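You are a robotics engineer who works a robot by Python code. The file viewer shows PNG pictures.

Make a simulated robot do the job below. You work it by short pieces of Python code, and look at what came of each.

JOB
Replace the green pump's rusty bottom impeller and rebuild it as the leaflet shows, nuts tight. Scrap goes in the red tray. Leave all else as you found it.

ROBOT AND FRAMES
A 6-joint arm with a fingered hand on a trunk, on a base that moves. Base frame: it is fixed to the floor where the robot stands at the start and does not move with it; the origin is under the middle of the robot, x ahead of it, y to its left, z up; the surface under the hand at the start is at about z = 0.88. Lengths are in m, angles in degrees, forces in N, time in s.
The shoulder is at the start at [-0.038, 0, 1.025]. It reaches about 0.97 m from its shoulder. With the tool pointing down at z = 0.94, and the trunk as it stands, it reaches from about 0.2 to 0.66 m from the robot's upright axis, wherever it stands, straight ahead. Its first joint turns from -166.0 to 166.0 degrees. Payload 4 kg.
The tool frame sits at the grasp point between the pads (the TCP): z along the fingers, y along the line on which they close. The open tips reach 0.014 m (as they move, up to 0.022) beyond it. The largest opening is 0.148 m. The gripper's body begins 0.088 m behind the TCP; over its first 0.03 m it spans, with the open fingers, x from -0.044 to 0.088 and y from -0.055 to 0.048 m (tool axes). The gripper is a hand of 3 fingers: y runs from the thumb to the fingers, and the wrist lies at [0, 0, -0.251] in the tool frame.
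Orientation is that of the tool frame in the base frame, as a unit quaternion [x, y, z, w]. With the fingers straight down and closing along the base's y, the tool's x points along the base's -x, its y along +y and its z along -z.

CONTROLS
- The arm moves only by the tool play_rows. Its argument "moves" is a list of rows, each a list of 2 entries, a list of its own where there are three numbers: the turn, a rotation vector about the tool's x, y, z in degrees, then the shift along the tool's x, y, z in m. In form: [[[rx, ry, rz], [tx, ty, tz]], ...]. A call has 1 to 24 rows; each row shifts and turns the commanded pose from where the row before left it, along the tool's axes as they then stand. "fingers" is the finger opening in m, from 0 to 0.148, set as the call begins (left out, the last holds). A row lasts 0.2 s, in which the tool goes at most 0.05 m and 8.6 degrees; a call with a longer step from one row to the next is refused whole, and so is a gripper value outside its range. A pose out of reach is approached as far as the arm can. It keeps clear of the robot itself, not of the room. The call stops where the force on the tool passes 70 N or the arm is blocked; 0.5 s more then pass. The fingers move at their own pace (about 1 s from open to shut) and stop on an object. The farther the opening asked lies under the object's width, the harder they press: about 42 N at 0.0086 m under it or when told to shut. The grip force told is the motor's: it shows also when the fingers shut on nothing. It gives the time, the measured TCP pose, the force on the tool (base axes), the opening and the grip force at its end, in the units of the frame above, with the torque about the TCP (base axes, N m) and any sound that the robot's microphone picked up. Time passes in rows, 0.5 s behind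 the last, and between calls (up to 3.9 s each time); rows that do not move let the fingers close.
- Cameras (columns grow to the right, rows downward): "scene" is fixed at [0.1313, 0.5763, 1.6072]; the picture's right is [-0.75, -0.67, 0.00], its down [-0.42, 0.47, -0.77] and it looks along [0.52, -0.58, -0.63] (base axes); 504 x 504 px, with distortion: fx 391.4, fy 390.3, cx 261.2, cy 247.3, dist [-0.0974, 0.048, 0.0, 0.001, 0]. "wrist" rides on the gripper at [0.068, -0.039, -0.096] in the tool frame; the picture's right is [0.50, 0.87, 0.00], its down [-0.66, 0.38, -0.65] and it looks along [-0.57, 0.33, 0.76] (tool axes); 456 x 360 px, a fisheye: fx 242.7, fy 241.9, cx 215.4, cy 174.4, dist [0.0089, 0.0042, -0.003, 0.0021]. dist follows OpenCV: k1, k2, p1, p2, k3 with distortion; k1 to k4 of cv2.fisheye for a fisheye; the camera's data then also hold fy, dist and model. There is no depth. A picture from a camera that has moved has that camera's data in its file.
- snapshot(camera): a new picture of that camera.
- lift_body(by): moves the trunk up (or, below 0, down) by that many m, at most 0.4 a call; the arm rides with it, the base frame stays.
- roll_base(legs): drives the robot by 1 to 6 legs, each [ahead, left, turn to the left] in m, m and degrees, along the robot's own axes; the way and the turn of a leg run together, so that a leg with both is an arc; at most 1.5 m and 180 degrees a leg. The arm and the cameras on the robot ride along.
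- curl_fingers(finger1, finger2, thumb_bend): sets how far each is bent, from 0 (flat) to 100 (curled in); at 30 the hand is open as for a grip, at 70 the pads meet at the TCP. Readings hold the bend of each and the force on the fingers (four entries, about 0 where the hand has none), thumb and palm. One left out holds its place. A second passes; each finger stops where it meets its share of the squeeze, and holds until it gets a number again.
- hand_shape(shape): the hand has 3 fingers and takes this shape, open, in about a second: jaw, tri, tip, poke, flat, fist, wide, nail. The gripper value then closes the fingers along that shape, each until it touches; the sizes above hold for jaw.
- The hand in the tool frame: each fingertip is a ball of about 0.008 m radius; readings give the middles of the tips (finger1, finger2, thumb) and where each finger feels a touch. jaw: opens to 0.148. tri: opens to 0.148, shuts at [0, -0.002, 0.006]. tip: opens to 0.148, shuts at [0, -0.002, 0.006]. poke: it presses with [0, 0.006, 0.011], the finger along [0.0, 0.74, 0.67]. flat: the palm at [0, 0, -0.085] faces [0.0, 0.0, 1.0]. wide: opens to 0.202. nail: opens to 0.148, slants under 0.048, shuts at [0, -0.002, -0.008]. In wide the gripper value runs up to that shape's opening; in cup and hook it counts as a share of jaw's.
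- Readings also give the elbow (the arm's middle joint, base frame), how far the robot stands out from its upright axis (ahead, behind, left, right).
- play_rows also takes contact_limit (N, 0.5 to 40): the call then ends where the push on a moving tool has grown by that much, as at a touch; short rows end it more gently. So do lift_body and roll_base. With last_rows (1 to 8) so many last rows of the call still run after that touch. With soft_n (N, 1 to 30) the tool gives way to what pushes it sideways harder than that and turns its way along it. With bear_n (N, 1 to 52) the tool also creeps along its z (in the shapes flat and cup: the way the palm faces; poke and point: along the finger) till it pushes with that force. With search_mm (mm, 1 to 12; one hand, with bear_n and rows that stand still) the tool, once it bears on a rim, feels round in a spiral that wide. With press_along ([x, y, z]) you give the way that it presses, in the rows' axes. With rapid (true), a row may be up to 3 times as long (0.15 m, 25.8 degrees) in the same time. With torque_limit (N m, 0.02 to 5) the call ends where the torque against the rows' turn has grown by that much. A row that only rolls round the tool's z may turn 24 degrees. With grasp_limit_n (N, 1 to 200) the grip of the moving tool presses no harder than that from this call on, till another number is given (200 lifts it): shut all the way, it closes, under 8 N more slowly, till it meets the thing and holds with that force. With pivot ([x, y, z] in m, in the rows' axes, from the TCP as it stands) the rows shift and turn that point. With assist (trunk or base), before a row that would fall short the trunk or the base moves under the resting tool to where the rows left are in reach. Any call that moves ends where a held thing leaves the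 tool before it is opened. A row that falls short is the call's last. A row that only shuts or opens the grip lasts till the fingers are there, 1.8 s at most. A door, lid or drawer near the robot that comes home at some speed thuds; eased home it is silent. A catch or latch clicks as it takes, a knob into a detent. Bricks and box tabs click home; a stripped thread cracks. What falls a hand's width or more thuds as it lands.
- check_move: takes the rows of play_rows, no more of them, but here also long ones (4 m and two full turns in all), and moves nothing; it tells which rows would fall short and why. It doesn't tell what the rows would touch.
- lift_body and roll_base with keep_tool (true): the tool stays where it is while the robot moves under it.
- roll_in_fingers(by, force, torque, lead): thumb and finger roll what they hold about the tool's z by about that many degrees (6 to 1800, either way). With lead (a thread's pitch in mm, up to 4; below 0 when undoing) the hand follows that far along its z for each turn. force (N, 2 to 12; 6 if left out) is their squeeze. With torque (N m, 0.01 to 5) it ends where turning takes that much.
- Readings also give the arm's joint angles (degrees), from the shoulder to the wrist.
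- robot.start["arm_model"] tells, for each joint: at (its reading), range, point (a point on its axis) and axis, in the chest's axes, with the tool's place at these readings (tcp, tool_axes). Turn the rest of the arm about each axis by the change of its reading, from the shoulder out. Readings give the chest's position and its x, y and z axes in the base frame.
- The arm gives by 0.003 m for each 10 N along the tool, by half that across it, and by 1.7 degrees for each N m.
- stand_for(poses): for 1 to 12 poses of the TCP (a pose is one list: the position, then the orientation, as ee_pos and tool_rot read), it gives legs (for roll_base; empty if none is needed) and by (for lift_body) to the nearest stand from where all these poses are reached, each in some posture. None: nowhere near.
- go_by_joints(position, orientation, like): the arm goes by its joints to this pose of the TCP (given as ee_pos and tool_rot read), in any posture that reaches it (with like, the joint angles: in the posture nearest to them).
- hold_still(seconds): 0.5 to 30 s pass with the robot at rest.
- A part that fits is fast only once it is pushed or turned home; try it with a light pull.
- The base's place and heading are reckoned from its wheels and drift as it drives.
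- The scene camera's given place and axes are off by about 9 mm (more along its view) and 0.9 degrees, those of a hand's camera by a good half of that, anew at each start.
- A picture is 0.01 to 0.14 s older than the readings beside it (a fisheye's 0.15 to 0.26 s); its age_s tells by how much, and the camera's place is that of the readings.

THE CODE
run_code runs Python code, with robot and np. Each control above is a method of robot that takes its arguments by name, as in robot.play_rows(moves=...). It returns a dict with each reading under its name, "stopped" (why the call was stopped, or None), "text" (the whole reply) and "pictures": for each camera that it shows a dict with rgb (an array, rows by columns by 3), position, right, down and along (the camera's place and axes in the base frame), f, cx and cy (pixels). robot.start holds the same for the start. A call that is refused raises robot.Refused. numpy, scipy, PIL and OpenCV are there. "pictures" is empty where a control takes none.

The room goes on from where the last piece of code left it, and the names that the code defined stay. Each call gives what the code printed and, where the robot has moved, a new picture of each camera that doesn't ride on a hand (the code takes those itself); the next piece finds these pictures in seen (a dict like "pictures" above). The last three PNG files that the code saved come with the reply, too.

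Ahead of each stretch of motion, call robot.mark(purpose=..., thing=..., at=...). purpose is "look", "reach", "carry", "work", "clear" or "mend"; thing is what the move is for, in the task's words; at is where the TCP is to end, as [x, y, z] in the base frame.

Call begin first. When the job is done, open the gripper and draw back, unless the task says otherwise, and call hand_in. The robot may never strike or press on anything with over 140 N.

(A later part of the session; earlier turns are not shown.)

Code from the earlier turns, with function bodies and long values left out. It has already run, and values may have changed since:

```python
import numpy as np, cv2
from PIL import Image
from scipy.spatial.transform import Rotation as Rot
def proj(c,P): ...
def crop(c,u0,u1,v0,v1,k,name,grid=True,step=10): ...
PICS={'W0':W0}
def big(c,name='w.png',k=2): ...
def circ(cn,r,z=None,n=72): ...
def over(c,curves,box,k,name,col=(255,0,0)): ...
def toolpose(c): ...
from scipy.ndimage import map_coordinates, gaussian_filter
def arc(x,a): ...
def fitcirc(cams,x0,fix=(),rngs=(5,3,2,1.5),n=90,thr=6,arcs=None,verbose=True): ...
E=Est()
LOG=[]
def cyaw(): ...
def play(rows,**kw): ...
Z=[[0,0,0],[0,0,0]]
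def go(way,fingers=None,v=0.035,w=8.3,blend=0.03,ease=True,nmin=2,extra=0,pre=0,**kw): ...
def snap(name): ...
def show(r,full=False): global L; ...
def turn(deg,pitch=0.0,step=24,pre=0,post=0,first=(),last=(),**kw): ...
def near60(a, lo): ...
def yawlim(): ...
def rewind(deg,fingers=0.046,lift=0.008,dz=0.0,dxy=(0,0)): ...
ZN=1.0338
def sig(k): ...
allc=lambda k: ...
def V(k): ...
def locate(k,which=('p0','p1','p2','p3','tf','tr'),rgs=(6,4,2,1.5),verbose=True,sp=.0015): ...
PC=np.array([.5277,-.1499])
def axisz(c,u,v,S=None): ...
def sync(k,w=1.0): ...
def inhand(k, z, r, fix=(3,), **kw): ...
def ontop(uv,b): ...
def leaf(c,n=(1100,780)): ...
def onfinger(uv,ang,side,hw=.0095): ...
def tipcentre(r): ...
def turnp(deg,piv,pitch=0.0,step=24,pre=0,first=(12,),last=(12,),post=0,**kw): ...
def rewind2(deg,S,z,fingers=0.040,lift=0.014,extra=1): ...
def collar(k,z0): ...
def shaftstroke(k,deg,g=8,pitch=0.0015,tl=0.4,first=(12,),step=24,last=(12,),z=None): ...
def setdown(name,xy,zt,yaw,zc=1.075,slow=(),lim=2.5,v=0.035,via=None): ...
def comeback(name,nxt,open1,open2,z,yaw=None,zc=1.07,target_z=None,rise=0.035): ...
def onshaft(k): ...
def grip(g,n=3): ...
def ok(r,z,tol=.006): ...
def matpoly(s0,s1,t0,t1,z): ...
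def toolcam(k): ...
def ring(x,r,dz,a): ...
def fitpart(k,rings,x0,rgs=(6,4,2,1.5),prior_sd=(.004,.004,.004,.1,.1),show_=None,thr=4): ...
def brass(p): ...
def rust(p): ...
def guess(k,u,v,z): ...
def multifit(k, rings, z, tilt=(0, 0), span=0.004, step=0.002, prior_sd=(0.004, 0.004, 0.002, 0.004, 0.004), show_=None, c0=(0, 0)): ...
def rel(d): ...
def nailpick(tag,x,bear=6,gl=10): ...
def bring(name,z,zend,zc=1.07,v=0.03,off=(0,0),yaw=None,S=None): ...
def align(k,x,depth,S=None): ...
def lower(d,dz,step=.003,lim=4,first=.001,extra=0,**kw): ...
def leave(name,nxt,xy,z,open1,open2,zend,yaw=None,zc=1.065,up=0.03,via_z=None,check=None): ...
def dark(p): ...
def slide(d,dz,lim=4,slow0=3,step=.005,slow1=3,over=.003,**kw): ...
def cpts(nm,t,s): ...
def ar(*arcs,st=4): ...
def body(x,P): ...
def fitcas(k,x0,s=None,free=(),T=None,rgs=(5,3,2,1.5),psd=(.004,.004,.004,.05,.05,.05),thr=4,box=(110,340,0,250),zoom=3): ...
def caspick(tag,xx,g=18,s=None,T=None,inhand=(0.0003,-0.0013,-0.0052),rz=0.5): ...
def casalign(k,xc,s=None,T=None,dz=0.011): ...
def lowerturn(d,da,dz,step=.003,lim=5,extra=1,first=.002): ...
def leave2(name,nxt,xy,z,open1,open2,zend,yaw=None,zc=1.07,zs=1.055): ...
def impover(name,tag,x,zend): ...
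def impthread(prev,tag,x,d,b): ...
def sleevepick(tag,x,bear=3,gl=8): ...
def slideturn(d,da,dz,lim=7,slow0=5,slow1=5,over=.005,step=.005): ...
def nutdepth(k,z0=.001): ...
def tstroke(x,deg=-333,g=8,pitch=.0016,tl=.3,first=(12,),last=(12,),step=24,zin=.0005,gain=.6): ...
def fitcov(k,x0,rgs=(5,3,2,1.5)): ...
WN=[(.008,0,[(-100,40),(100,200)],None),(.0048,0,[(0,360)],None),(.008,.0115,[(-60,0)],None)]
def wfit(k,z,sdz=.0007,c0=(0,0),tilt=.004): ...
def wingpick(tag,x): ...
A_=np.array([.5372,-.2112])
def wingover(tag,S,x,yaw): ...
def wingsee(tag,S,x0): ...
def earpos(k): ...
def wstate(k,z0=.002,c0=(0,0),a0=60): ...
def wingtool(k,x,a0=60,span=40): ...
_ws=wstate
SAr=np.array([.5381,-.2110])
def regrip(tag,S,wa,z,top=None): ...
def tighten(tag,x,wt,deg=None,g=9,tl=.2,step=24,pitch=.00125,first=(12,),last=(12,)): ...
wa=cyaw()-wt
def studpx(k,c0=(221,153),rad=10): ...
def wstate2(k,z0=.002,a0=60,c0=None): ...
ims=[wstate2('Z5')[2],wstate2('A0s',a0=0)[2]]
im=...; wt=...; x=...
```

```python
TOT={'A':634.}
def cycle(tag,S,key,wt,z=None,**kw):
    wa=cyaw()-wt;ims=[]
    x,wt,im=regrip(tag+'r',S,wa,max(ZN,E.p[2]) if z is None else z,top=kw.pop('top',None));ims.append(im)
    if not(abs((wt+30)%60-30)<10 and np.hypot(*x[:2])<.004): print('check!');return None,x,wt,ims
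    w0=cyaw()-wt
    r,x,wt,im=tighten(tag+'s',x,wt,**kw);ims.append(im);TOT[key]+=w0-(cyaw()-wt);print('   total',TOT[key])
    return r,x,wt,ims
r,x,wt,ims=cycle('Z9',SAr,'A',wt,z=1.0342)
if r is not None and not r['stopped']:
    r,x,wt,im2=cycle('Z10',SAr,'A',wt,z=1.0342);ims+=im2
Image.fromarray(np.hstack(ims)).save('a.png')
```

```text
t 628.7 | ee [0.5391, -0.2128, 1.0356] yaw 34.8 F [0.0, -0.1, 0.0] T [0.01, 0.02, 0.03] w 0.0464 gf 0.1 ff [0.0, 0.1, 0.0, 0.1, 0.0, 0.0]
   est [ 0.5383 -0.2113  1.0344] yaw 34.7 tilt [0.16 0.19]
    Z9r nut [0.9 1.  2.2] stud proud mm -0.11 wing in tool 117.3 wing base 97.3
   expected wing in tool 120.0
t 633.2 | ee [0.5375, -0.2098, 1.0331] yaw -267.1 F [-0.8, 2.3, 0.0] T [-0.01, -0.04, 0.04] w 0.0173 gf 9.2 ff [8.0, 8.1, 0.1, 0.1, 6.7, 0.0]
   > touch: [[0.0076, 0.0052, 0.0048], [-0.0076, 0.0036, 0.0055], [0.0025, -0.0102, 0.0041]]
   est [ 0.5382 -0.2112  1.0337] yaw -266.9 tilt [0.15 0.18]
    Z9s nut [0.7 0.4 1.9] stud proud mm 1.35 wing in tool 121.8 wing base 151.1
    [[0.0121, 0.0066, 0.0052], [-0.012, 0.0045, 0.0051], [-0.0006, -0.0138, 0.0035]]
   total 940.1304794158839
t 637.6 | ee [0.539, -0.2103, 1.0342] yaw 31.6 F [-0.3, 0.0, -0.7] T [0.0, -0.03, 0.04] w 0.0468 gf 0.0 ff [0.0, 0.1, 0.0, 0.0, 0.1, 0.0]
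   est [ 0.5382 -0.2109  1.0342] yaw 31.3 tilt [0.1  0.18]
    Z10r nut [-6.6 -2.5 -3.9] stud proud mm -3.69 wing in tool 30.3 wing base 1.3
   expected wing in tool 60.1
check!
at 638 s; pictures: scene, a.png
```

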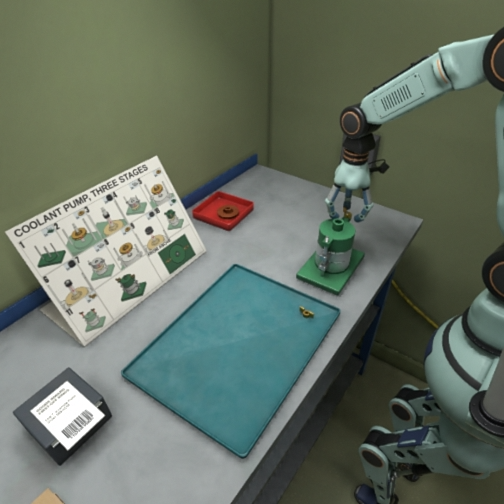

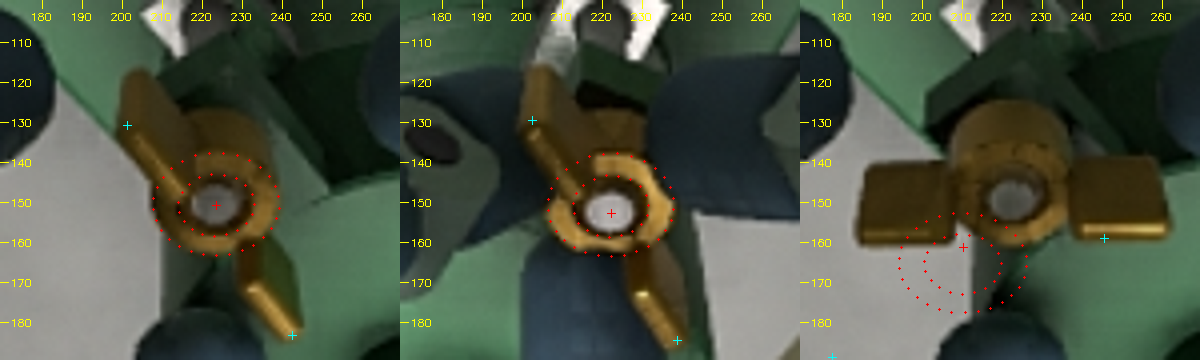

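```python
def studpx(k,c0=(222,152),rad=9):
    im=PICS[k]['rgb'].astype(float);best=None;a=np.linspace(0,6.28,24,endpoint=False)
    br=gaussian_filter((im[...,0]-im[...,2])/(im[...,0]+20),.6)
    for du in np.arange(-rad,rad+.1,.5):
        for dv in np.arange(-rad,rad+.1,.5):
            u,v=c0[0]+du,c0[1]+dv
            f=lambda r:map_coordinates(br,[v+.8*r*np.sin(a),u+r*np.cos(a)],order=1)
            s=np.minimum(f(11.5),.45).mean()-f(4.).mean()-f(2.).mean()*.5
            if best is None or s>best[0]: best=(s,u,v)
    _,u0,v0=best;v,u=np.mgrid[:im.shape[0],:im.shape[1]]
    w=im[...,2]*(np.hypot(u-u0,(v-v0)/.85)<7);w=(w>.62*np.percentile(w[w>0],85))
    return (u*w).sum()/w.sum(),(v*w).sum()/w.sum()
x,wt,im=wstate2('Z10r',a0=60);ims=[im]
if abs((wt+30)%60-30)<10 and np.hypot(*x[:2])<.004:
    w0=cyaw()-wt
    r,x,wt,im=tighten('Z10s',x,wt);ims.append(im);TOT['A']+=w0-(cyaw()-wt);print(TOT)
Image.fromarray(np.hstack(ims)).save('a.png')
```

```text
Z10r nut [ 2.9 -0.7  1.2] stud proud mm 1.37 wing in tool 58.8 wing base 152.8
t 642.4 | ee [0.539, -0.2108, 1.0337] yaw -266.8 F [1.6, 1.3, 1.0] T [0.06, 0.02, 0.04] w 0.0175 gf 5.8 ff [6.4, 7.2, 0.0, 0.1, 1.3, 0.1]
   > touch: [[0.0085, 0.0078, 0.0052], [-0.0074, 0.0056, 0.005], [-0.0013, -0.0084, 0.0051]]
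   est [ 0.5383 -0.211   1.0338] yaw -266.7 tilt [0.08 0.19]
    Z10s nut [-1.   1.8  4.1] stud proud mm 2.6 wing in tool 56.0 wing base 37.4
    [[0.0137, 0.0062, 0.0047], [-0.0127, 0.0071, 0.0053], [-0.0003, -0.0141, 0.0059]]
{'A': np.float64(1235.345023096084)}
at 642 s; pictures: scene, a.png
```

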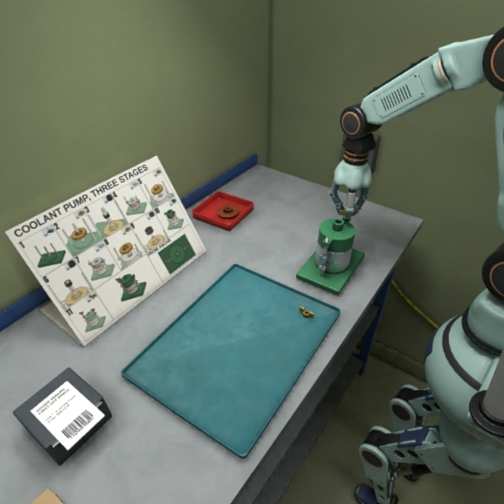

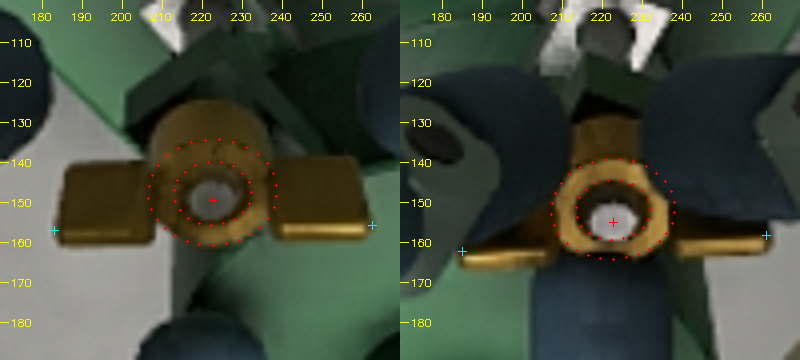

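```python
r,x,wt,ims=cycle('Z11',SAr,'A',wt,z=1.0338,deg=-296,g=14,tl=.25,step=14,first=(8,),last=(8,))
Image.fromarray(np.hstack(ims)).save('a.png')
```

```text
t 647.1 | ee [0.5377, -0.2116, 1.0343] yaw 37.4 F [-0.4, 0.1, -0.9] T [0.02, -0.01, 0.03] w 0.0473 gf 0.1 ff [0.0, 0.1, 0.0, 0.0, 0.0, 0.0]
   est [ 0.5381 -0.2111  1.0339] yaw 37.4 tilt [0.06 0.19]
    Z11r nut [0.1 0.  4.2] stud proud mm 1.75 wing in tool -1.2 wing base 38.7
   expected wing in tool 0.0
t 653.2 | ee [0.5374, -0.212, 1.0328] yaw -258.6 F [-1.0, -0.7, 0.2] T [-0.05, 0.03, 0.1] w 0.0144 gf 13.8 ff [10.6, 12.9, 0.0, 0.1, 10.6, 0.0]
   > touch: [[0.0066, 0.0041, 0.0056], [-0.0072, 0.0045, 0.0049], [-0.0003, -0.0077, 0.005]]
   est [ 0.538  -0.2112  1.0337] yaw -258.6 tilt [0.04 0.17]
    Z11s nut [-1.4 -0.5 -2.9] stud proud mm -3.46 wing in tool -11.8 wing base 113.4
    [[0.0111, 0.0061, 0.004], [-0.0104, 0.0084, 0.005], [-0.0002, -0.0122, 0.005]]
   total 1520.7121451187336
at 653 s; pictures: scene, a.png
```

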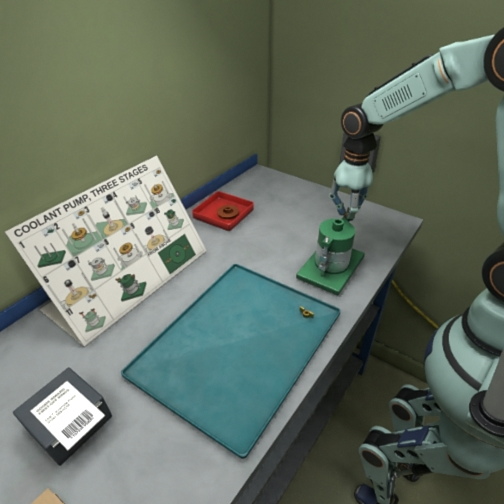

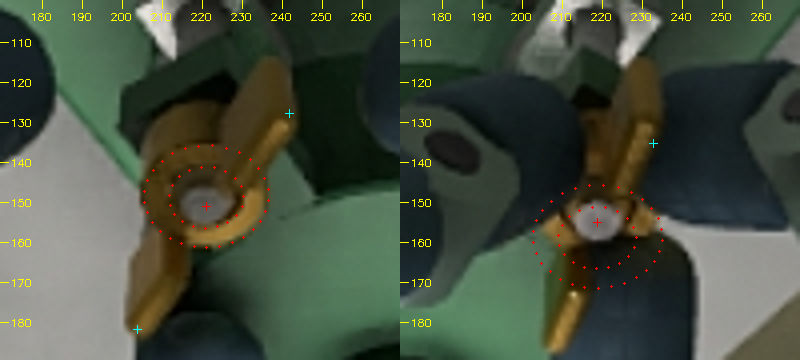

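```python
r=play([Z,Z]+[[[0,0,3.],[0,0,0]]]*3,fingers=0.0,grasp_limit_n=22,torque_limit=.3)
snap('Z12')
def wings(k,a0,z=.0045,span=30):
    c=toolcam(k);p,R=toolpose(PICS[k]);u,v=studpx(k);zs=p[2]-1.0325;s=guess(k,u,v,zs);x=np.r_[s[:2],zs+.0028]
    wt=wingtool(k,x,a0,span=span);M=R.as_matrix();y=np.degrees(np.arctan2(-M[1,0],-M[0,0]))
    print('   ',k,'nut',(x*1000).round(1),'wing in tool',round(wt,1),'wing base',round((y-wt)%180,1))
    im=over(c,[circ(x,.008,n=30),s[None]],(170,270,100,200),4,None);d=np.array([np.cos(np.radians(wt)),np.sin(np.radians(wt))])
    for r_ in(-.019,.019):
        q=(proj(c,np.array([[*(x[:2]+d*r_),x[2]-.0075]]))[0]-[170,100]+.5)*4;cv2.drawMarker(im,(int(q[0]),int(q[1])),(0,255,255),0,9,1)
    return x,wt,im
ims=[wings('Z11s',-12)[2]];x,wt,im=wings('Z12',-15);ims.append(im);print(r['fingertips'])
Image.fromarray(np.hstack(ims)).save('a.png')
```

```text
t 654.5 | ee [0.5373, -0.2121, 1.0328] yaw -267.2 F [-1.2, -4.0, -0.5] T [-0.06, 0.0, 0.06] w 0.0144 gf 21.6 ff [16.9, 19.3, 0.0, 0.0, 17.5, 0.0]
   > touch: [[0.0058, 0.0038, 0.0052], [-0.0077, 0.0055, 0.0047], [-0.0023, -0.0081, 0.0056]]
   est [ 0.5379 -0.2114  1.0336] yaw -267.5 tilt [0.04 0.14]
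    Z11s nut [-1.4 -0.5  3.3] wing in tool -12.4 wing base 114.0
    Z12 nut [-2.4  0.1  4.3] wing in tool -9.6 wing base 102.4
[[0.0102, 0.005, 0.0038], [-0.0106, 0.0081, 0.005], [0.0004, -0.0105, 0.0058]]
at 654 s; pictures: scene, a.png
```

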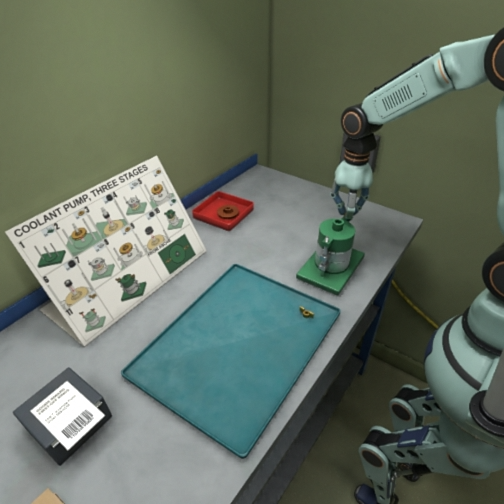

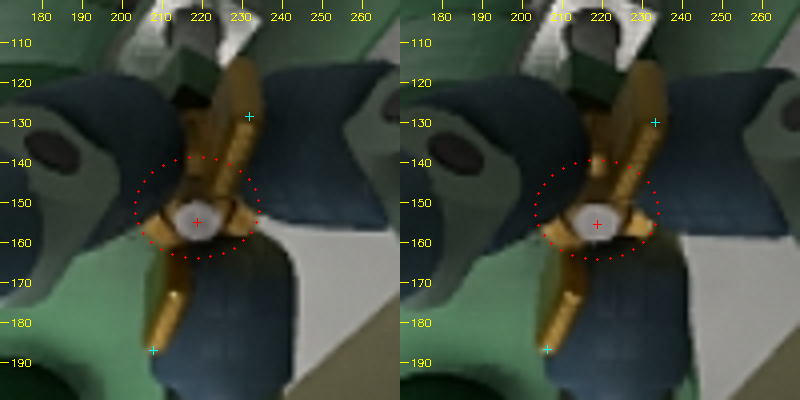

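```python
wa=cyaw()-wt;psi=near60(wa,-165);print(psi)
rewind(psi-cyaw(),dz=1.0338-E.p[2],dxy=SAr-E.p[:2]);snap('Z13')
x,wt,im=wings('Z13',(cyaw()-wa)%180);ims=[im];w0=cyaw()-wt
if abs((wt+30)%60-30)<10:
    r=turn(-120,pitch=0,pre=3,step=6.5,first=(4,),fingers=0.008,grasp_limit_n=20,torque_limit=.25)
    snap('Z14');x,wt,im=wings('Z14',wt-10);ims.append(im);print('turned',w0-(cyaw()-wt),r['fingertips'])
Image.fromarray(np.hstack(ims)).save('a.png')
```

```text
-137.80222259270323
t 658.4 | ee [0.5387, -0.2105, 1.034] yaw -137.9 F [-0.3, -0.4, -0.2] T [0.0, -0.01, 0.0] w 0.0456 gf 0.0 ff [0.0, 0.0, 0.0, 0.1, 0.0, 0.0]
   est [ 0.5382 -0.2109  1.0338] yaw -137.8 tilt [-0.02  0.16]
    Z13 nut [ 0.2 -0.4  4.9] wing in tool 120.0 wing base 102.1
t 665.1 | ee [0.537, -0.2068, 1.0358] yaw -257.2 F [-4.0, 8.5, 2.2] T [-0.06, 0.07, 0.17] w 0.0188 gf 4.9 ff [7.3, 0.3, 0.0, 0.0, 13.5, 0.1]
   > touch: [[0.0101, 0.0055, 0.008], [-0.0038, 0.0041, 0.0077], [0.0053, -0.013, 0.0057]]
   est [ 0.5382 -0.2107  1.034 ] yaw -257.8 tilt [-0.06  0.2 ]
    Z14 nut [3.2 0.5 6. ] wing in tool 109.8 wing base 172.8
turned 109.81519128821145 [[0.0131, 0.0079, 0.0042], [-0.0088, 0.0059, 0.0034], [-0.0003, -0.0139, 0.0048]]
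at 665 s; pictures: scene, a.png
```

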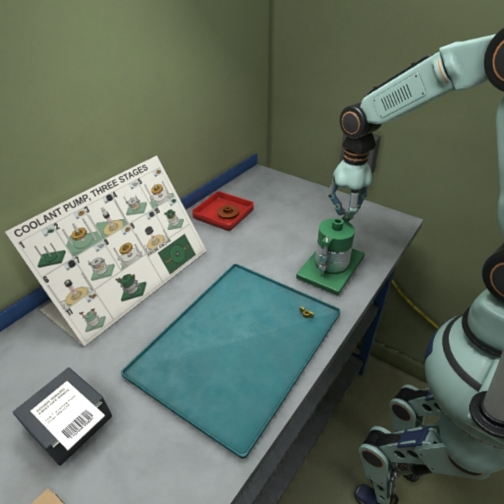

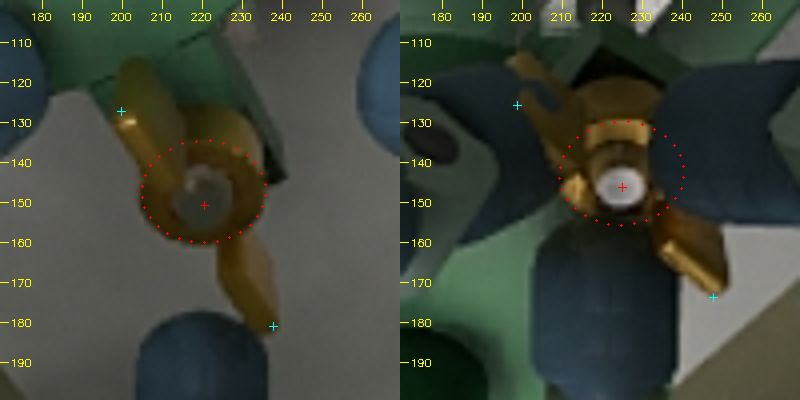

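```python
E.p=np.array([.5382,-.2107,1.034])
wa=cyaw()-wt;psi=(wa+60+180)%180-180;print(wa,psi)
rewind(psi-cyaw(),dz=1.0335-E.p[2],dxy=SAr-E.p[:2]);snap('Z15')
x,wt,im=wings('Z15',(cyaw()-wa)%180);ims=[im];w0=cyaw()-wt
wstate2('Z15',a0=wt)
if abs((wt+30)%60-30)<10:
    r=turn(-36,pitch=0,pre=4,step=4,fingers=0.008,grasp_limit_n=16,torque_limit=.22)
    snap('Z16');x,wt,im=wings('Z16',wt-10);ims.append(im);print('turned',w0-(cyaw()-wt),r['fingertips'])
Image.fromarray(np.hstack(ims)).save('a.png')
```

```text
-367.654915618172 -127.65491561817203
t 669.2 | ee [0.5382, -0.2108, 1.0347] yaw -127.4 F [0.3, -0.1, 0.1] T [-0.01, -0.04, -0.03] w 0.0464 gf 0.1 ff [0.0, 0.0, 0.0, 0.1, 0.0, 0.1]
   est [ 0.5381 -0.211   1.0336] yaw -127.6 tilt [-0.03  0.26]
    Z15 nut [ 2.5 -2.5  5.8] wing in tool 50.7 wing base 1.8
    Z15 nut [ 2.5 -2.5  2.6] stud proud mm -0.42 wing in tool 51.0 wing base 1.5
t 672.9 | ee [0.5381, -0.2097, 1.0367] yaw -163.6 F [-1.6, 0.5, 8.2] T [-0.04, 0.06, 0.13] w 0.0156 gf 5.2 ff [5.5, 8.1, 0.0, 0.0, 1.1, 0.0]
   > touch: [[0.0136, 0.0054, 0.0073], [-0.0073, 0.0066, 0.0091], [-0.0003, -0.0065, 0.0074]]
   est [ 0.5382 -0.2108  1.0338] yaw -163.6 tilt [-0.03  0.29]
    Z16 nut [4.4 1.9 6.7] wing in tool 62.7 wing base 133.8
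turned 48.00024734196393 [[0.011, -0.0003, 0.0026], [-0.009, 0.009, 0.0033], [-0.0002, -0.0116, 0.004]]
at 673 s; pictures: scene, a.png
```

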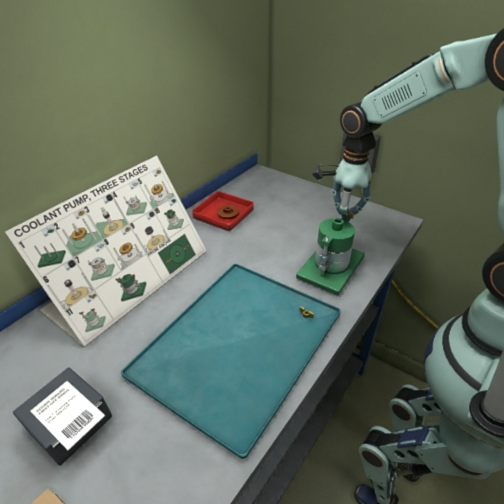

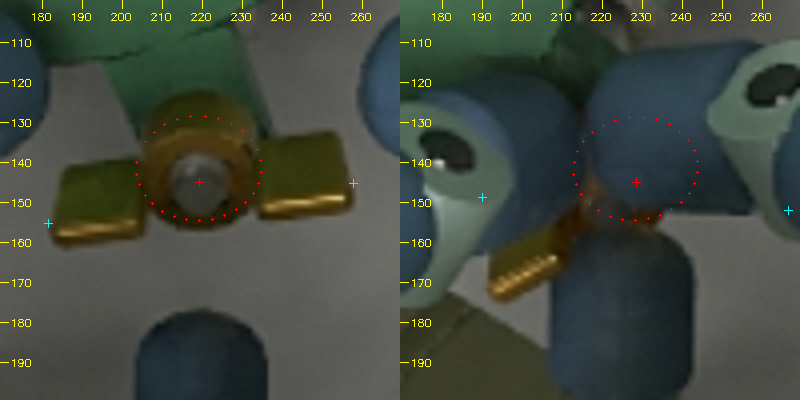

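```python
robot.mark(purpose='clear',thing='wing nut',at=[*SAr,1.062])
r=play([[[0,0,0],[0,0,-.005]],[[0,0,0],[0,0,-.005]],[[0,0,0],[0,0,-.008]],[[0,0,0],[0,0,-.008]],[[0,0,0],[0,0,-.003]]],fingers=0.042)
snap('Z17')
xy=np.array([.470,.034]);robot.mark(purpose='reach',thing='second wing nut',at=[*xy,0.899])
u=xy-SAr;D=np.linalg.norm(u);u/=D;y=cyaw()
r=go([([*SAr,1.085],y+3),([*(SAr+u*.2),1.08],y+25),([*xy,1.0],-122),([*xy,0.928],-122)],v=.04,blend=[.012,.035,.03],extra=2)
snap('BB0')
x,im0=wfit('BB0',.034);wt=wingtool('BB0',x,60);print('wing in tool',wt)
c=toolcam('Z17');p,R=toolpose(PICS['Z17']);s0=R.inv().apply(np.r_[SAr,1.0297]-p)
xa,im1=multifit('Z17',WN,s0[2],span=.003,c0=s0[:2],prior_sd=(.004,.004,.001,.004,.004),show_=(170,270,80,180));wa_=wingtool('Z17',xa,15);M=R.as_matrix();print('nut A wing base',(np.degrees(np.arctan2(-M[1,0],-M[0,0]))-wa_)%180)
Image.fromarray(np.hstack([im0,im1])).save('a.png')
```

```text
t 674.6 | ee [0.5368, -0.2109, 1.0621] yaw -163.7 F [0.1, 0.4, -0.6] T [0.03, 0.0, 0.01] w 0.0412 gf 0.1 ff [0.0, 0.1, 0.0, 0.1, 0.0, 0.0]
   est [ 0.5382 -0.2108  1.0627] yaw -163.6 tilt [-0.02  0.2 ]
t 677.5 | ee [0.4686, 0.0333, 0.9279] yaw -122.1 F [-0.8, 0.4, -0.2] T [0.01, 0.05, 0.0] w 0.0412 gf 0.0 ff [0.0, 0.0, 0.0, 0.1, 0.1, 0.0]
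   > mean force: [0.27, -0.05, -0.17]
   est [0.4694 0.0337 0.928 ] yaw -122.0 tilt [-0.03 -0.01]
BB0 pos [ 4.5  3.  32.2] tilt [-0.  -0.1] sd [0.2 0.2 0.5] [0.2 0.2] [56, 63, 15]
wing in tool 55.2542446097926
Z17 pos [ 0.2  0.6 33.5] tilt [-0.1 -0.1] sd [0.3 0.2 0.6] [0.2 0.2] [50, 68, 15]
nut A wing base 173.14310387420957
at 677 s; pictures: scene, a.png
```

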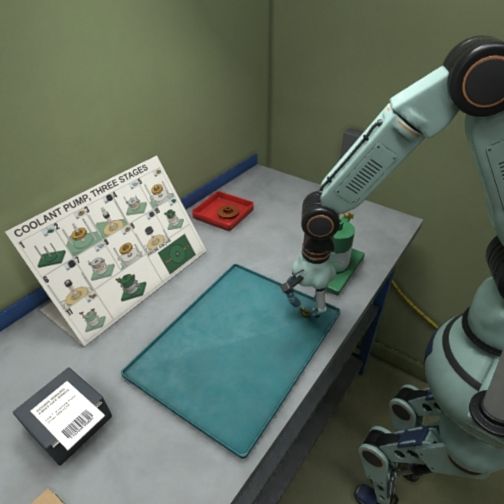

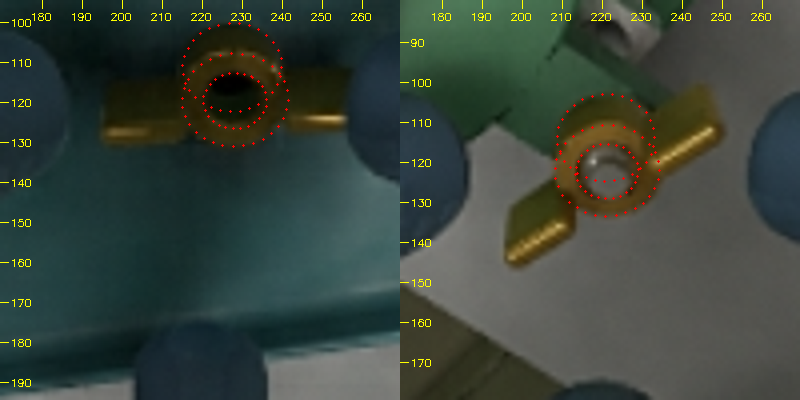

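```python
def wingpick(tag,x,dyaw=0):
    zm=E.p[2]-.8835
    p=rel([x[0]*.9+.0008,x[1]*.9-.0005,zm-.0152-.005]);q=rel([x[0]*.9+.0008,x[1]*.9-.0005,zm-.0152+.005])
    go([(p,cyaw()+dyaw)],v=0.014)
    r=go([(q,None)],v=0.003,ease=False,contact_limit=2)
    snap(tag+'a');x,im0=wfit(tag+'a',.004)
    rows=[[[0,0,0],[float(x[0]+.001),float(x[1]-.0005),0]]]+[Z]*8 if .0015<np.hypot(x[0]+.001,x[1]-.0005)<.005 else [Z]*8
    r=play(rows,fingers=0.008,grasp_limit_n=8,bear_n=2);print(r['fingertips'],tipcentre(r))
    r=play([[[0,0,0],[0,0,-0.003]]]*2+[Z]*2)
    snap(tag+'b');x,im1=wfit(tag+'b',.004)
    Image.fromarray(np.hstack([im0,im1,crop(PICS['Z1b'],170,270,95,195,4,None)])).save('a.png');return x
x=wingpick('BB1',x,dyaw=60-wt)
```

```text
t 678.5 | ee [0.4742, 0.0398, 0.9023] yaw -117.2 F [0.5, -0.1, -0.1] T [0.0, 0.03, 0.04] w 0.0412 gf 0.0 ff [0.0, 0.1, 0.1, 0.1, 0.0, 0.1]
   est [0.4741 0.0377 0.9033] yaw -117.3 tilt [-0.06 -0.01]
t 679.6 | ee [0.4748, 0.0372, 0.8988] yaw -117.2 F [0.4, 0.4, -0.3] T [-0.03, 0.02, -0.02] w 0.0414 gf 0.1 ff [0.2, 0.1, 0.0, 0.1, 0.0, 0.0]
   > stopped in row 3: the force on the tool changed by as much as was asked; the commanded pose now lies on the row's line, as far along as the tool got
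   est [0.4743 0.0373 0.8988] yaw -117.3 tilt [-0.09 -0.01]
BB1a pos [-1.5  0.2  4. ] tilt [-0.1 -0.1] sd [0.3 0.2 0.4] [0.2 0.2] [55, 50, 13]
t 682.7 | ee [0.4741, 0.0361, 0.8983] yaw -117.3 F [-0.1, -0.2, 3.2] T [-0.07, 0.01, 0.01] w 0.0155 gf 7.7 ff [6.1, 10.1, 0.0, 0.0, 5.4, 0.0]
   > mean force: [-0.1, 0.07, 2.4]
   > touch: [[0.0073, 0.0057, 0.0048], [-0.0086, 0.0071, 0.0076], [-0.0013, -0.0075, 0.0054]]
   est [0.4744 0.037  0.8974] yaw -117.3 tilt [-0.14  0.02]
[[0.0122, 0.0068, 0.0051], [-0.0142, 0.007, 0.0045], [-0.0001, -0.0133, 0.0053]] (array([-0.001 ,  0.0011]), np.float64(0.014422037157590658))
t 683.6 | ee [0.4765, 0.0368, 0.9034] yaw -117.2 F [0.0, 0.7, 0.0] T [0.02, -0.02, 0.0] w 0.0154 gf 8.5 ff [5.9, 6.8, 0.0, 0.1, 5.3, 0.0]
   > mean force: [-0.14, -0.44, -0.11]
   > touch: [[0.007, 0.0057, 0.0048], [-0.0073, 0.0061, 0.0048], [-0.0005, -0.0074, 0.0055]]
   est [0.4748 0.0369 0.9034] yaw -117.3 tilt [-0.17  0.01]
BB1b pos [-1.5  2.1  3.3] tilt [-0.  -0.1] sd [0.3 0.2 0.4] [0.2 0.2] [37, 83, 15]
at 684 s; pictures: scene, a.png
```

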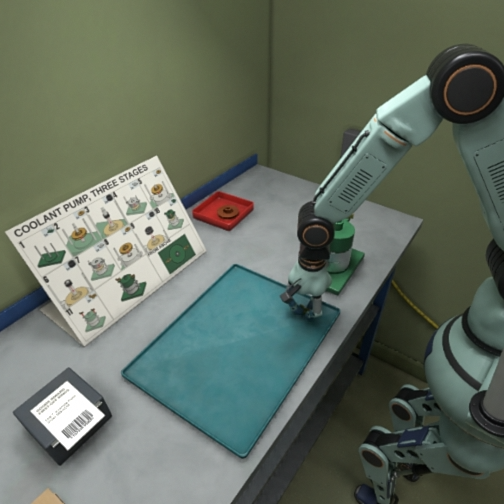

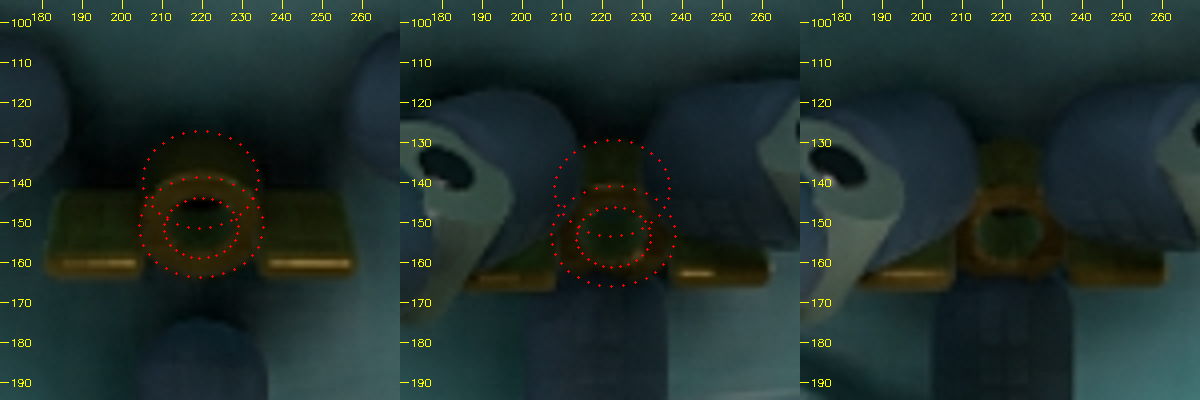

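```python
SBr=np.array([.5193,-.0882]);yaw=86
Rn=Rot.from_rotvec([0,0,yaw-cyaw()],degrees=True)*E.R;T=SBr-Rn.apply([-.0012,.0019,0])[:2]
robot.mark(purpose='carry',thing='second wing nut',at=[*SBr,1.037])
p=E.p.copy();y=cyaw();u=p[:2]-T;D=np.linalg.norm(u);u/=D
r=go([([*p[:2],0.93],y+5),([*p[:2],1.04],y+95),([*(T+u*.08),1.08],y+150),([*T,1.08],yaw-8),([*T,1.064],yaw)],v=.028,blend=[.01,.04,.03,.015],extra=2)
snap('BB2');x,st=wingsee('BB2',SBr,np.array([-.0012,.0019,.003]));print(LOG[-1],yawlim())
big(PICS['BB2'],'b.png')
```

```text
t 685.5 | ee [0.4753, 0.0378, 0.9748] yaw -76.4 F [1.4, -0.1, 0.5] T [-0.04, -0.03, 0.02] w 0.0111 gf 7.6 ff [0.1, 0.0, 0.2, 0.0, 0.1, 0.0]
   > stopped in row 8: the held thing left the tool; the commanded pose is now the measured one
   est [0.4751 0.0373 0.9748] yaw -76.2 tilt [ 0.07 -0.09]
BB2 pos [-0.6 -3.8  5. ] tilt [0. 0.] sd [0.3 0.2 0.5] [0.2 0.2] [17, 30, 9]
   stud by pose [-131.4   13.2  -57.2] by picture [-108.6    9.9  -57.2    3. ]
(685.5, array([0.0004, 0.0009, 0.0007])) (np.float64(-228.25234797942198), np.float64(115.74765202057803))
at 686 s; pictures: scene, a.png, b.png
```

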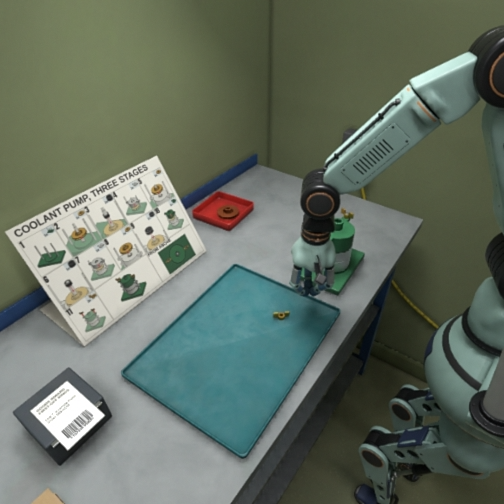

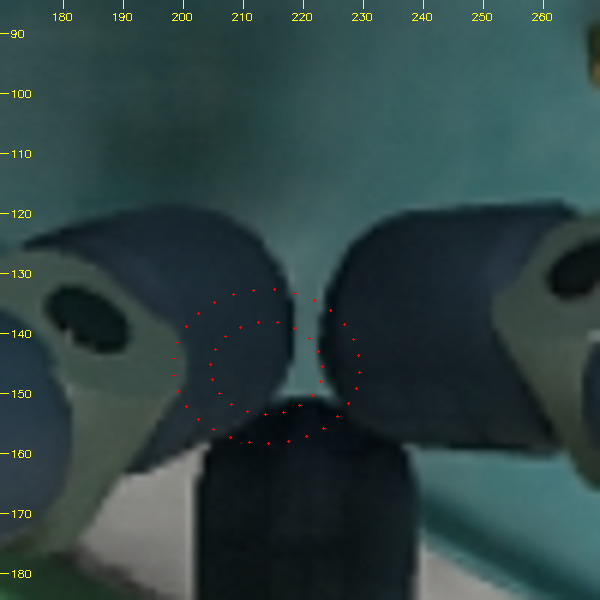

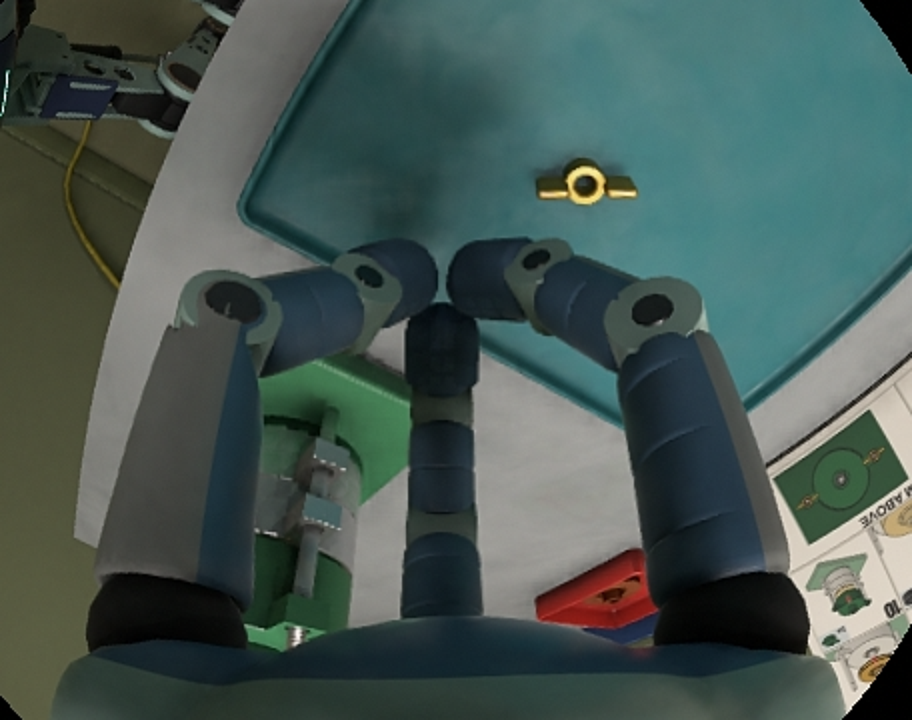

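```python
k='BB2';p,R=toolpose(PICS[k]);zt=p[2]-.895
s=guess(k,292.5,92,zt);x,im=multifit(k,[(.008,0,[(0,360)],None),(.0048,0,[(0,360)],None)],zt,span=.002,c0=s[:2],prior_sd=(.004,.004,.0005,.004,.004),show_=(250,340,55,130))
wt=wingtool(k,x,60);NB=(p+R.apply(x[:3]))[:2];M=R.as_matrix();wb=(np.degrees(np.arctan2(-M[1,0],-M[0,0]))-wt)%180
print(NB,wt,wb,cyaw())
Image.fromarray(im).save('a.png')
```

```text
BB2 pos [32.5 47.4 77.8] tilt [-0.1 -0. ] sd [0.1 0.2 0.5] [0.2 0.2] [86, 90]
[0.5142 0.0799] 55.23506443406693 48.557798443526565 -76.17416037208703
at 686 s; pictures: a.png
```

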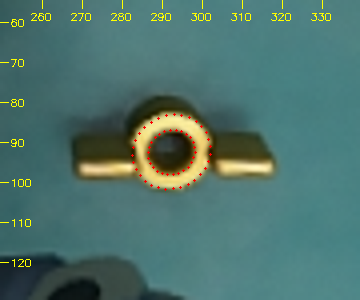

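```python
robot.mark(purpose='mend',thing='second wing nut',at=[*NB,0.884])
show(robot.hand_shape(shape='nail'))
r=go([([*NB,0.945],-71.4),([*NB,0.916],-71.4)],fingers=0.040,v=.022,blend=.02,extra=2)
snap('BB3');print(r['fingertips'])
x,im0=wfit('BB3',.021);wt=wingtool('BB3',x,60);print('wing in tool',wt)
Image.fromarray(im0).save('a.png')
```

```text
t 686.5 | ee [0.475, 0.0376, 0.9748] yaw -76.4 F [-0.1, 0.1, -0.9] T [-0.01, -0.01, -0.02] w 0.1409 gf 0.0 ff [0.0, 0.0, 0.0, 0.0, 0.1, 0.0]
t 688.7 | ee [0.5135, 0.0791, 0.9158] yaw -71.4 F [0.7, 0.4, -0.3] T [0.01, 0.0, 0.01] w 0.0462 gf 0.0 ff [0.0, 0.1, 0.0, 0.1, 0.0, 0.0]
   > mean force: [0.03, 0.15, -0.05]
   est [0.5139 0.0796 0.9159] yaw -71.4 tilt [ 0.04 -0.03]
[[0.023, 0.0133, -0.0089], [-0.0237, 0.0131, -0.0095], [-0.0001, -0.0319, -0.004]]
BB3 pos [ 0.1  2.8 24. ] tilt [-0.1 -0.1] sd [0.3 0.2 0.6] [0.2 0.2] [31, 68, 15]
wing in tool 58.88759077661219
at 689 s; pictures: scene, a.png
```

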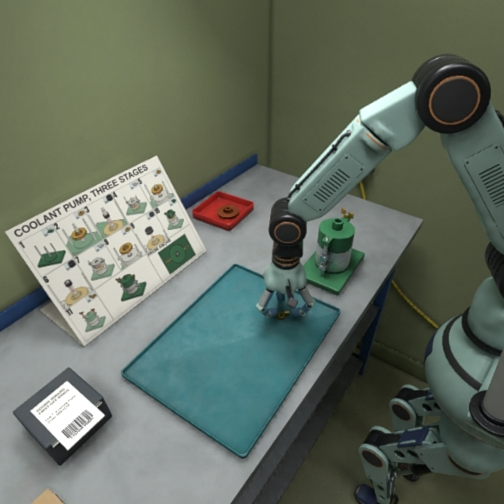

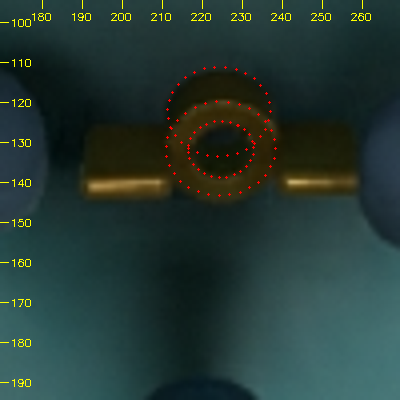

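```python
zm=E.p[2]-.8835
p=rel([.0015,.0018,zm-.006]);q=rel([.0015,.0018,zm+.005])
go([(p,cyaw()+1)],v=0.013)
r=go([(q,None)],v=0.003,ease=False,contact_limit=2);print(r['fingertips'])
snap('BB4');x,im0=wfit('BB4',-.0115)
rows=[[[0,0,0],[float(x[0]+.0005),float(x[1]),0]]]+[Z]*8 if .0015<np.hypot(x[0]+.0005,x[1])<.005 else [Z]*8
r=play(rows,fingers=0.0,grasp_limit_n=6,bear_n=4);print(r['fingertips'],tipcentre(r))
r=play([[[0,0,0],[0,0,-0.004]]]*2+[Z]*2);print(r['fingertips'])
snap('BB5');x,im1=wfit('BB5',-.0115,sdz=.002,tilt=.05);print(wingtool('BB5',x,60))
Image.fromarray(np.hstack([im0,im1])).save('a.png')
```

```text
t 690.0 | ee [0.517, 0.0821, 0.889] yaw -70.5 F [-0.5, -0.3, -0.4] T [0.02, -0.01, -0.02] w 0.04 gf 0.1 ff [0.0, 0.0, 0.0, 0.1, 0.0, 0.0]
   est [0.5157 0.0818 0.8893] yaw -70.4 tilt [ 0.08 -0.02]
t 691.2 | ee [0.5152, 0.0828, 0.8838] yaw -70.5 F [0.9, -0.1, 0.5] T [0.01, 0.0, 0.01] w 0.0403 gf 0.0 ff [0.5, 0.1, 0.0, 0.1, 0.4, 0.1]
   > touch: [[0.0202, 0.012, -0.0007], -, -]
   > stopped in row 4: the force on the tool changed by as much as was asked; the commanded pose now lies on the row's line, as far along as the tool got
   est [0.5154 0.082  0.8838] yaw -70.4 tilt [ 0.12 -0.04]
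[[0.0234, 0.0141, -0.0084], [-0.0242, 0.0136, -0.009], [0.0004, -0.0279, -0.0076]]
BB4 pos [ -0.2  -0.1 -11.2] tilt [-0.1 -0.2] sd [0.2 0.2 0.4] [0.2 0.2] [49, 57, 15]
t 693.6 | ee [0.5145, 0.0823, 0.8823] yaw -70.5 F [0.4, 0.3, 2.2] T [0.0, -0.04, 0.01] w 0.0146 gf 6.2 ff [5.1, 6.2, 0.1, 0.0, 4.9, 0.0]
   > mean force: [-0.19, 0.44, 3.66]
   > touch: [[0.0059, 0.004, -0.0087], [-0.0119, 0.0054, -0.0074], [-0.0009, -0.0111, -0.0079]]
   est [0.5152 0.0822 0.8817] yaw -70.4 tilt [ 0.19 -0.08]
[[0.0116, 0.0061, -0.0086], [-0.0147, 0.0075, -0.0086], [0.0004, -0.0139, -0.0087]] (array([-0.0019,  0.0005]), np.float64(0.014595249578495601))
t 694.5 | ee [0.5155, 0.0838, 0.8911] yaw -70.5 F [0.6, 0.2, -1.0] T [0.02, 0.0, 0.01] w 0.0148 gf 6.3 ff [4.2, 4.9, 0.1, 0.1, 4.0, 0.1]
   > mean force: [0.12, -0.18, -0.04]
   > touch: [[0.0067, 0.0039, -0.0085], [-0.0096, 0.004, -0.0094], [-0.0025, -0.0091, -0.0085]]
   est [0.5152 0.0824 0.8905] yaw -70.4 tilt [ 0.23 -0.09]
[[0.0116, 0.0061, -0.0086], [-0.0147, 0.0075, -0.0086], [0.0004, -0.0139, -0.0087]]
BB5 pos [ -3.7   0.7 -10.5] tilt [ 0.5 -2.3] sd [0.3 0.2 0.4] [1.  0.7] [48, 66, 13]
61.727278483851364
at 695 s; pictures: scene, a.png
```

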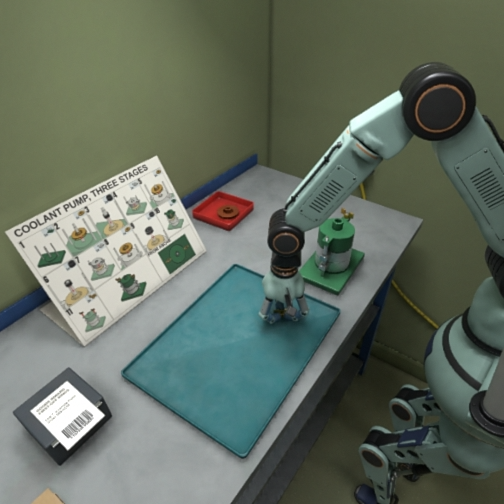

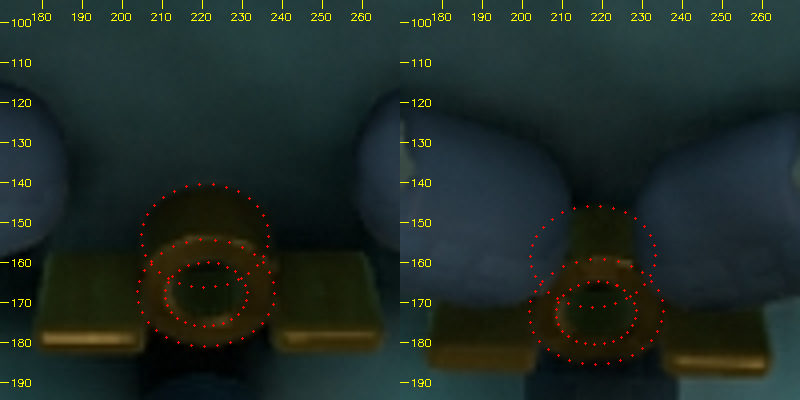

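```python
yaw=69;xin=np.array([-.0027,.0004,-.0117])
Rn=Rot.from_rotvec([0,0,yaw-cyaw()],degrees=True)*E.R;T=SBr-Rn.apply([xin[0],xin[1],0])[:2]
robot.mark(purpose='carry',thing='second wing nut',at=[*SBr,1.023])
p=E.p.copy();y=cyaw();u=p[:2]-T;D=np.linalg.norm(u);u/=D
r=go([([*p[:2],1.03],y+55),([*(T+u*.12),1.064],y+90),([*T,1.064],yaw-5),([*T,1.048],yaw)],v=.026,blend=[.04,.03,.012],extra=2)
snap('BB6')
def wingsee(tag,S,x0,box=(170,270,95,195)):
    x,im=wfit(tag,x0[2],c0=x0[:2]);c=toolcam(tag);p,R=toolpose(PICS[tag])
    s0=R.inv().apply(np.r_[S,1.032]-p)
    st=fitcirc([c],[*s0,.003],fix=(2,3),rngs=(4,3,2,1.5),verbose=False)
    print('   stud by pose',(s0*1000).round(1),'by picture',(st*1000).round(1))
    o=over(c,[circ(x,.008,n=30),circ(x,.0048,n=20),circ(st,.003,n=16),s0[None]],box,6,None)
    Image.fromarray(o).save('a.png');return x,st
if not r['stopped']: x,st=wingsee('BB6',SBr,xin)
print(LOG[-1],yawlim())
big(PICS['BB6'],'b.png')
```

```text
t 698.6 | ee [0.5188, -0.0915, 1.0495] yaw 69.1 F [0.3, 0.4, -1.0] T [-0.01, 0.03, 0.03] w 0.0144 gf 6.6 ff [2.2, 5.5, 0.1, 0.1, 6.1, 0.0]
   > mean force: [0.06, 0.26, -0.37]
   > touch: [[0.0049, 0.0029, -0.0088], [-0.0097, 0.0024, -0.0092], [-0.0016, -0.0091, -0.0081]]
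   est [ 0.5187 -0.0911  1.0487] yaw 69.0 tilt [ 0. -0.]
BB6 pos [-3.6  0.4 -9.6] tilt [-0.  -0.1] sd [0.3 0.2 0.4] [0.2 0.2] [29, 73, 14]
   stud by pose [-4.3  1.8 16.1] by picture [-1.9  2.7 16.1  3. ]
(698.6, array([ 0.0001, -0.0006,  0.0015])) (np.float64(-251.1357508723869), np.float64(92.86424912761312))
at 699 s; pictures: scene, a.png, b.png
```

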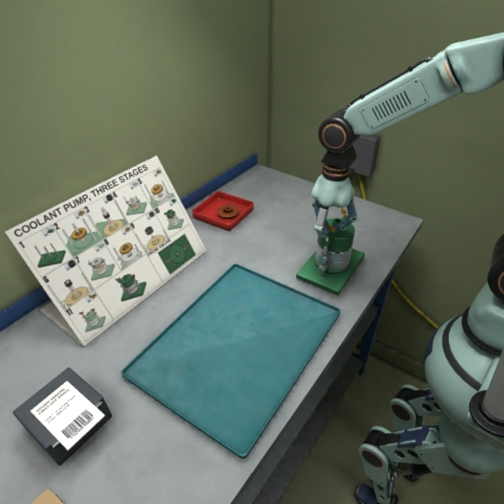

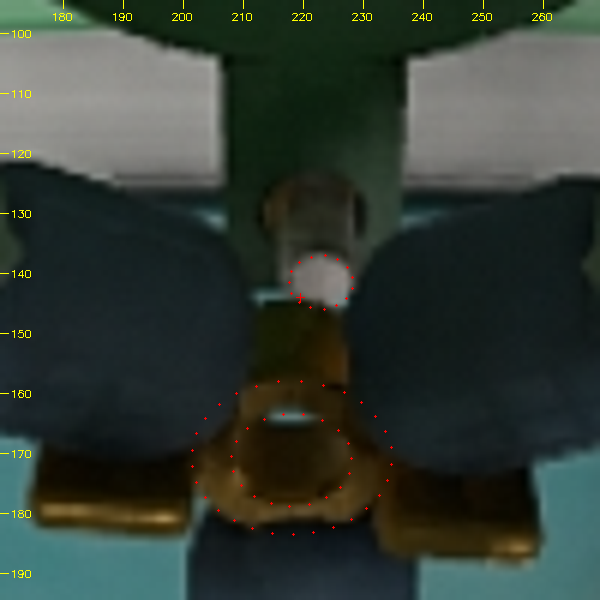

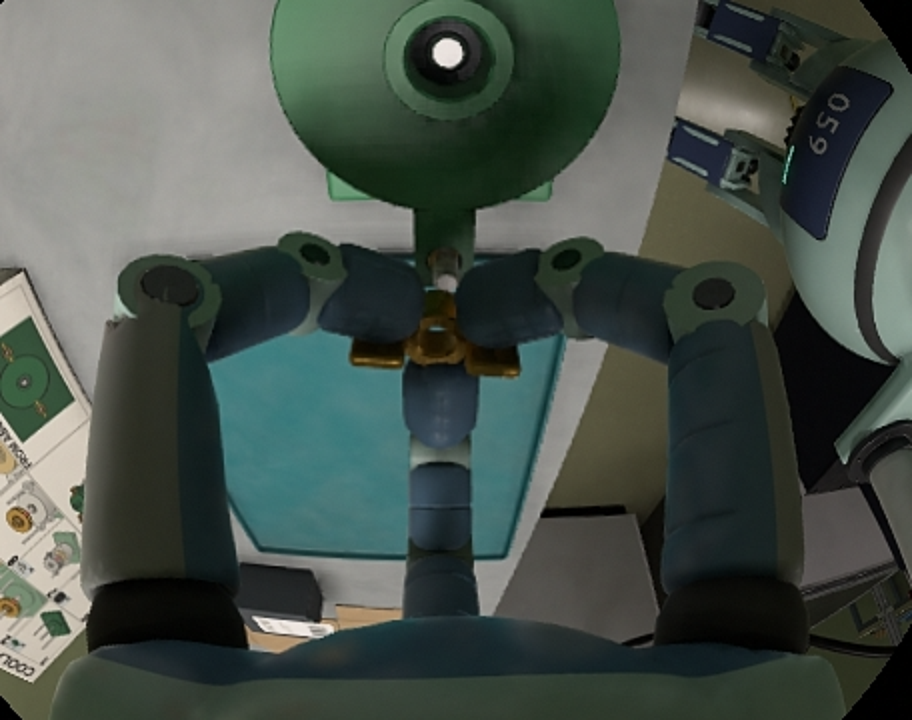

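```python
r=play([[[0,0,0],[.0007,.0013,.004]],[[0,0,0],[.0004,.0009,.004]],[[0,0,0],[0,0,.002]],Z])
snap('BB7');x,st=wingsee('BB7',SBr,np.array([-.003,.0001,-.0105]))
for k in ['BB6','BB7']:
    c=toolcam(k);p,R=toolpose(PICS[k]);s0=R.inv().apply(np.r_[PC,1.0125]-p)
    f=fitcirc([c],[*s0,.0038],fix=(2,3),rngs=(6,4,2,1.5),verbose=False);print(k,'shaft tip in tool',(f*1000).round(1))
```

```text
t 699.7 | ee [0.5167, -0.0911, 1.039] yaw 69.0 F [-0.7, 0.0, -0.1] T [0.0, 0.01, 0.03] w 0.0135 gf 6.5 ff [2.0, 5.7, 0.0, 0.0, 6.3, 0.0]
   > touch: [[0.0043, 0.0031, -0.0082], [-0.0101, 0.0028, -0.0088], [-0.0027, -0.01, -0.0088]]
   est [ 0.5165 -0.0915  1.0387] yaw 69.0 tilt [-0.01 -0.  ]
BB7 pos [-3.8  0.3 -8.9] tilt [ 0.  -0.1] sd [0.3 0.2 0.4] [0.2 0.2] [32, 78, 13]
   stud by pose [-5.3 -0.2  6.7] by picture [-4.3  0.   6.7  3. ]
BB6 shaft tip in tool [ 50.9 -27.7  35.7   3.8]
BB7 shaft tip in tool [ 49.7 -30.1  26.3   3.8]
at 700 s; pictures: scene, a.png
```

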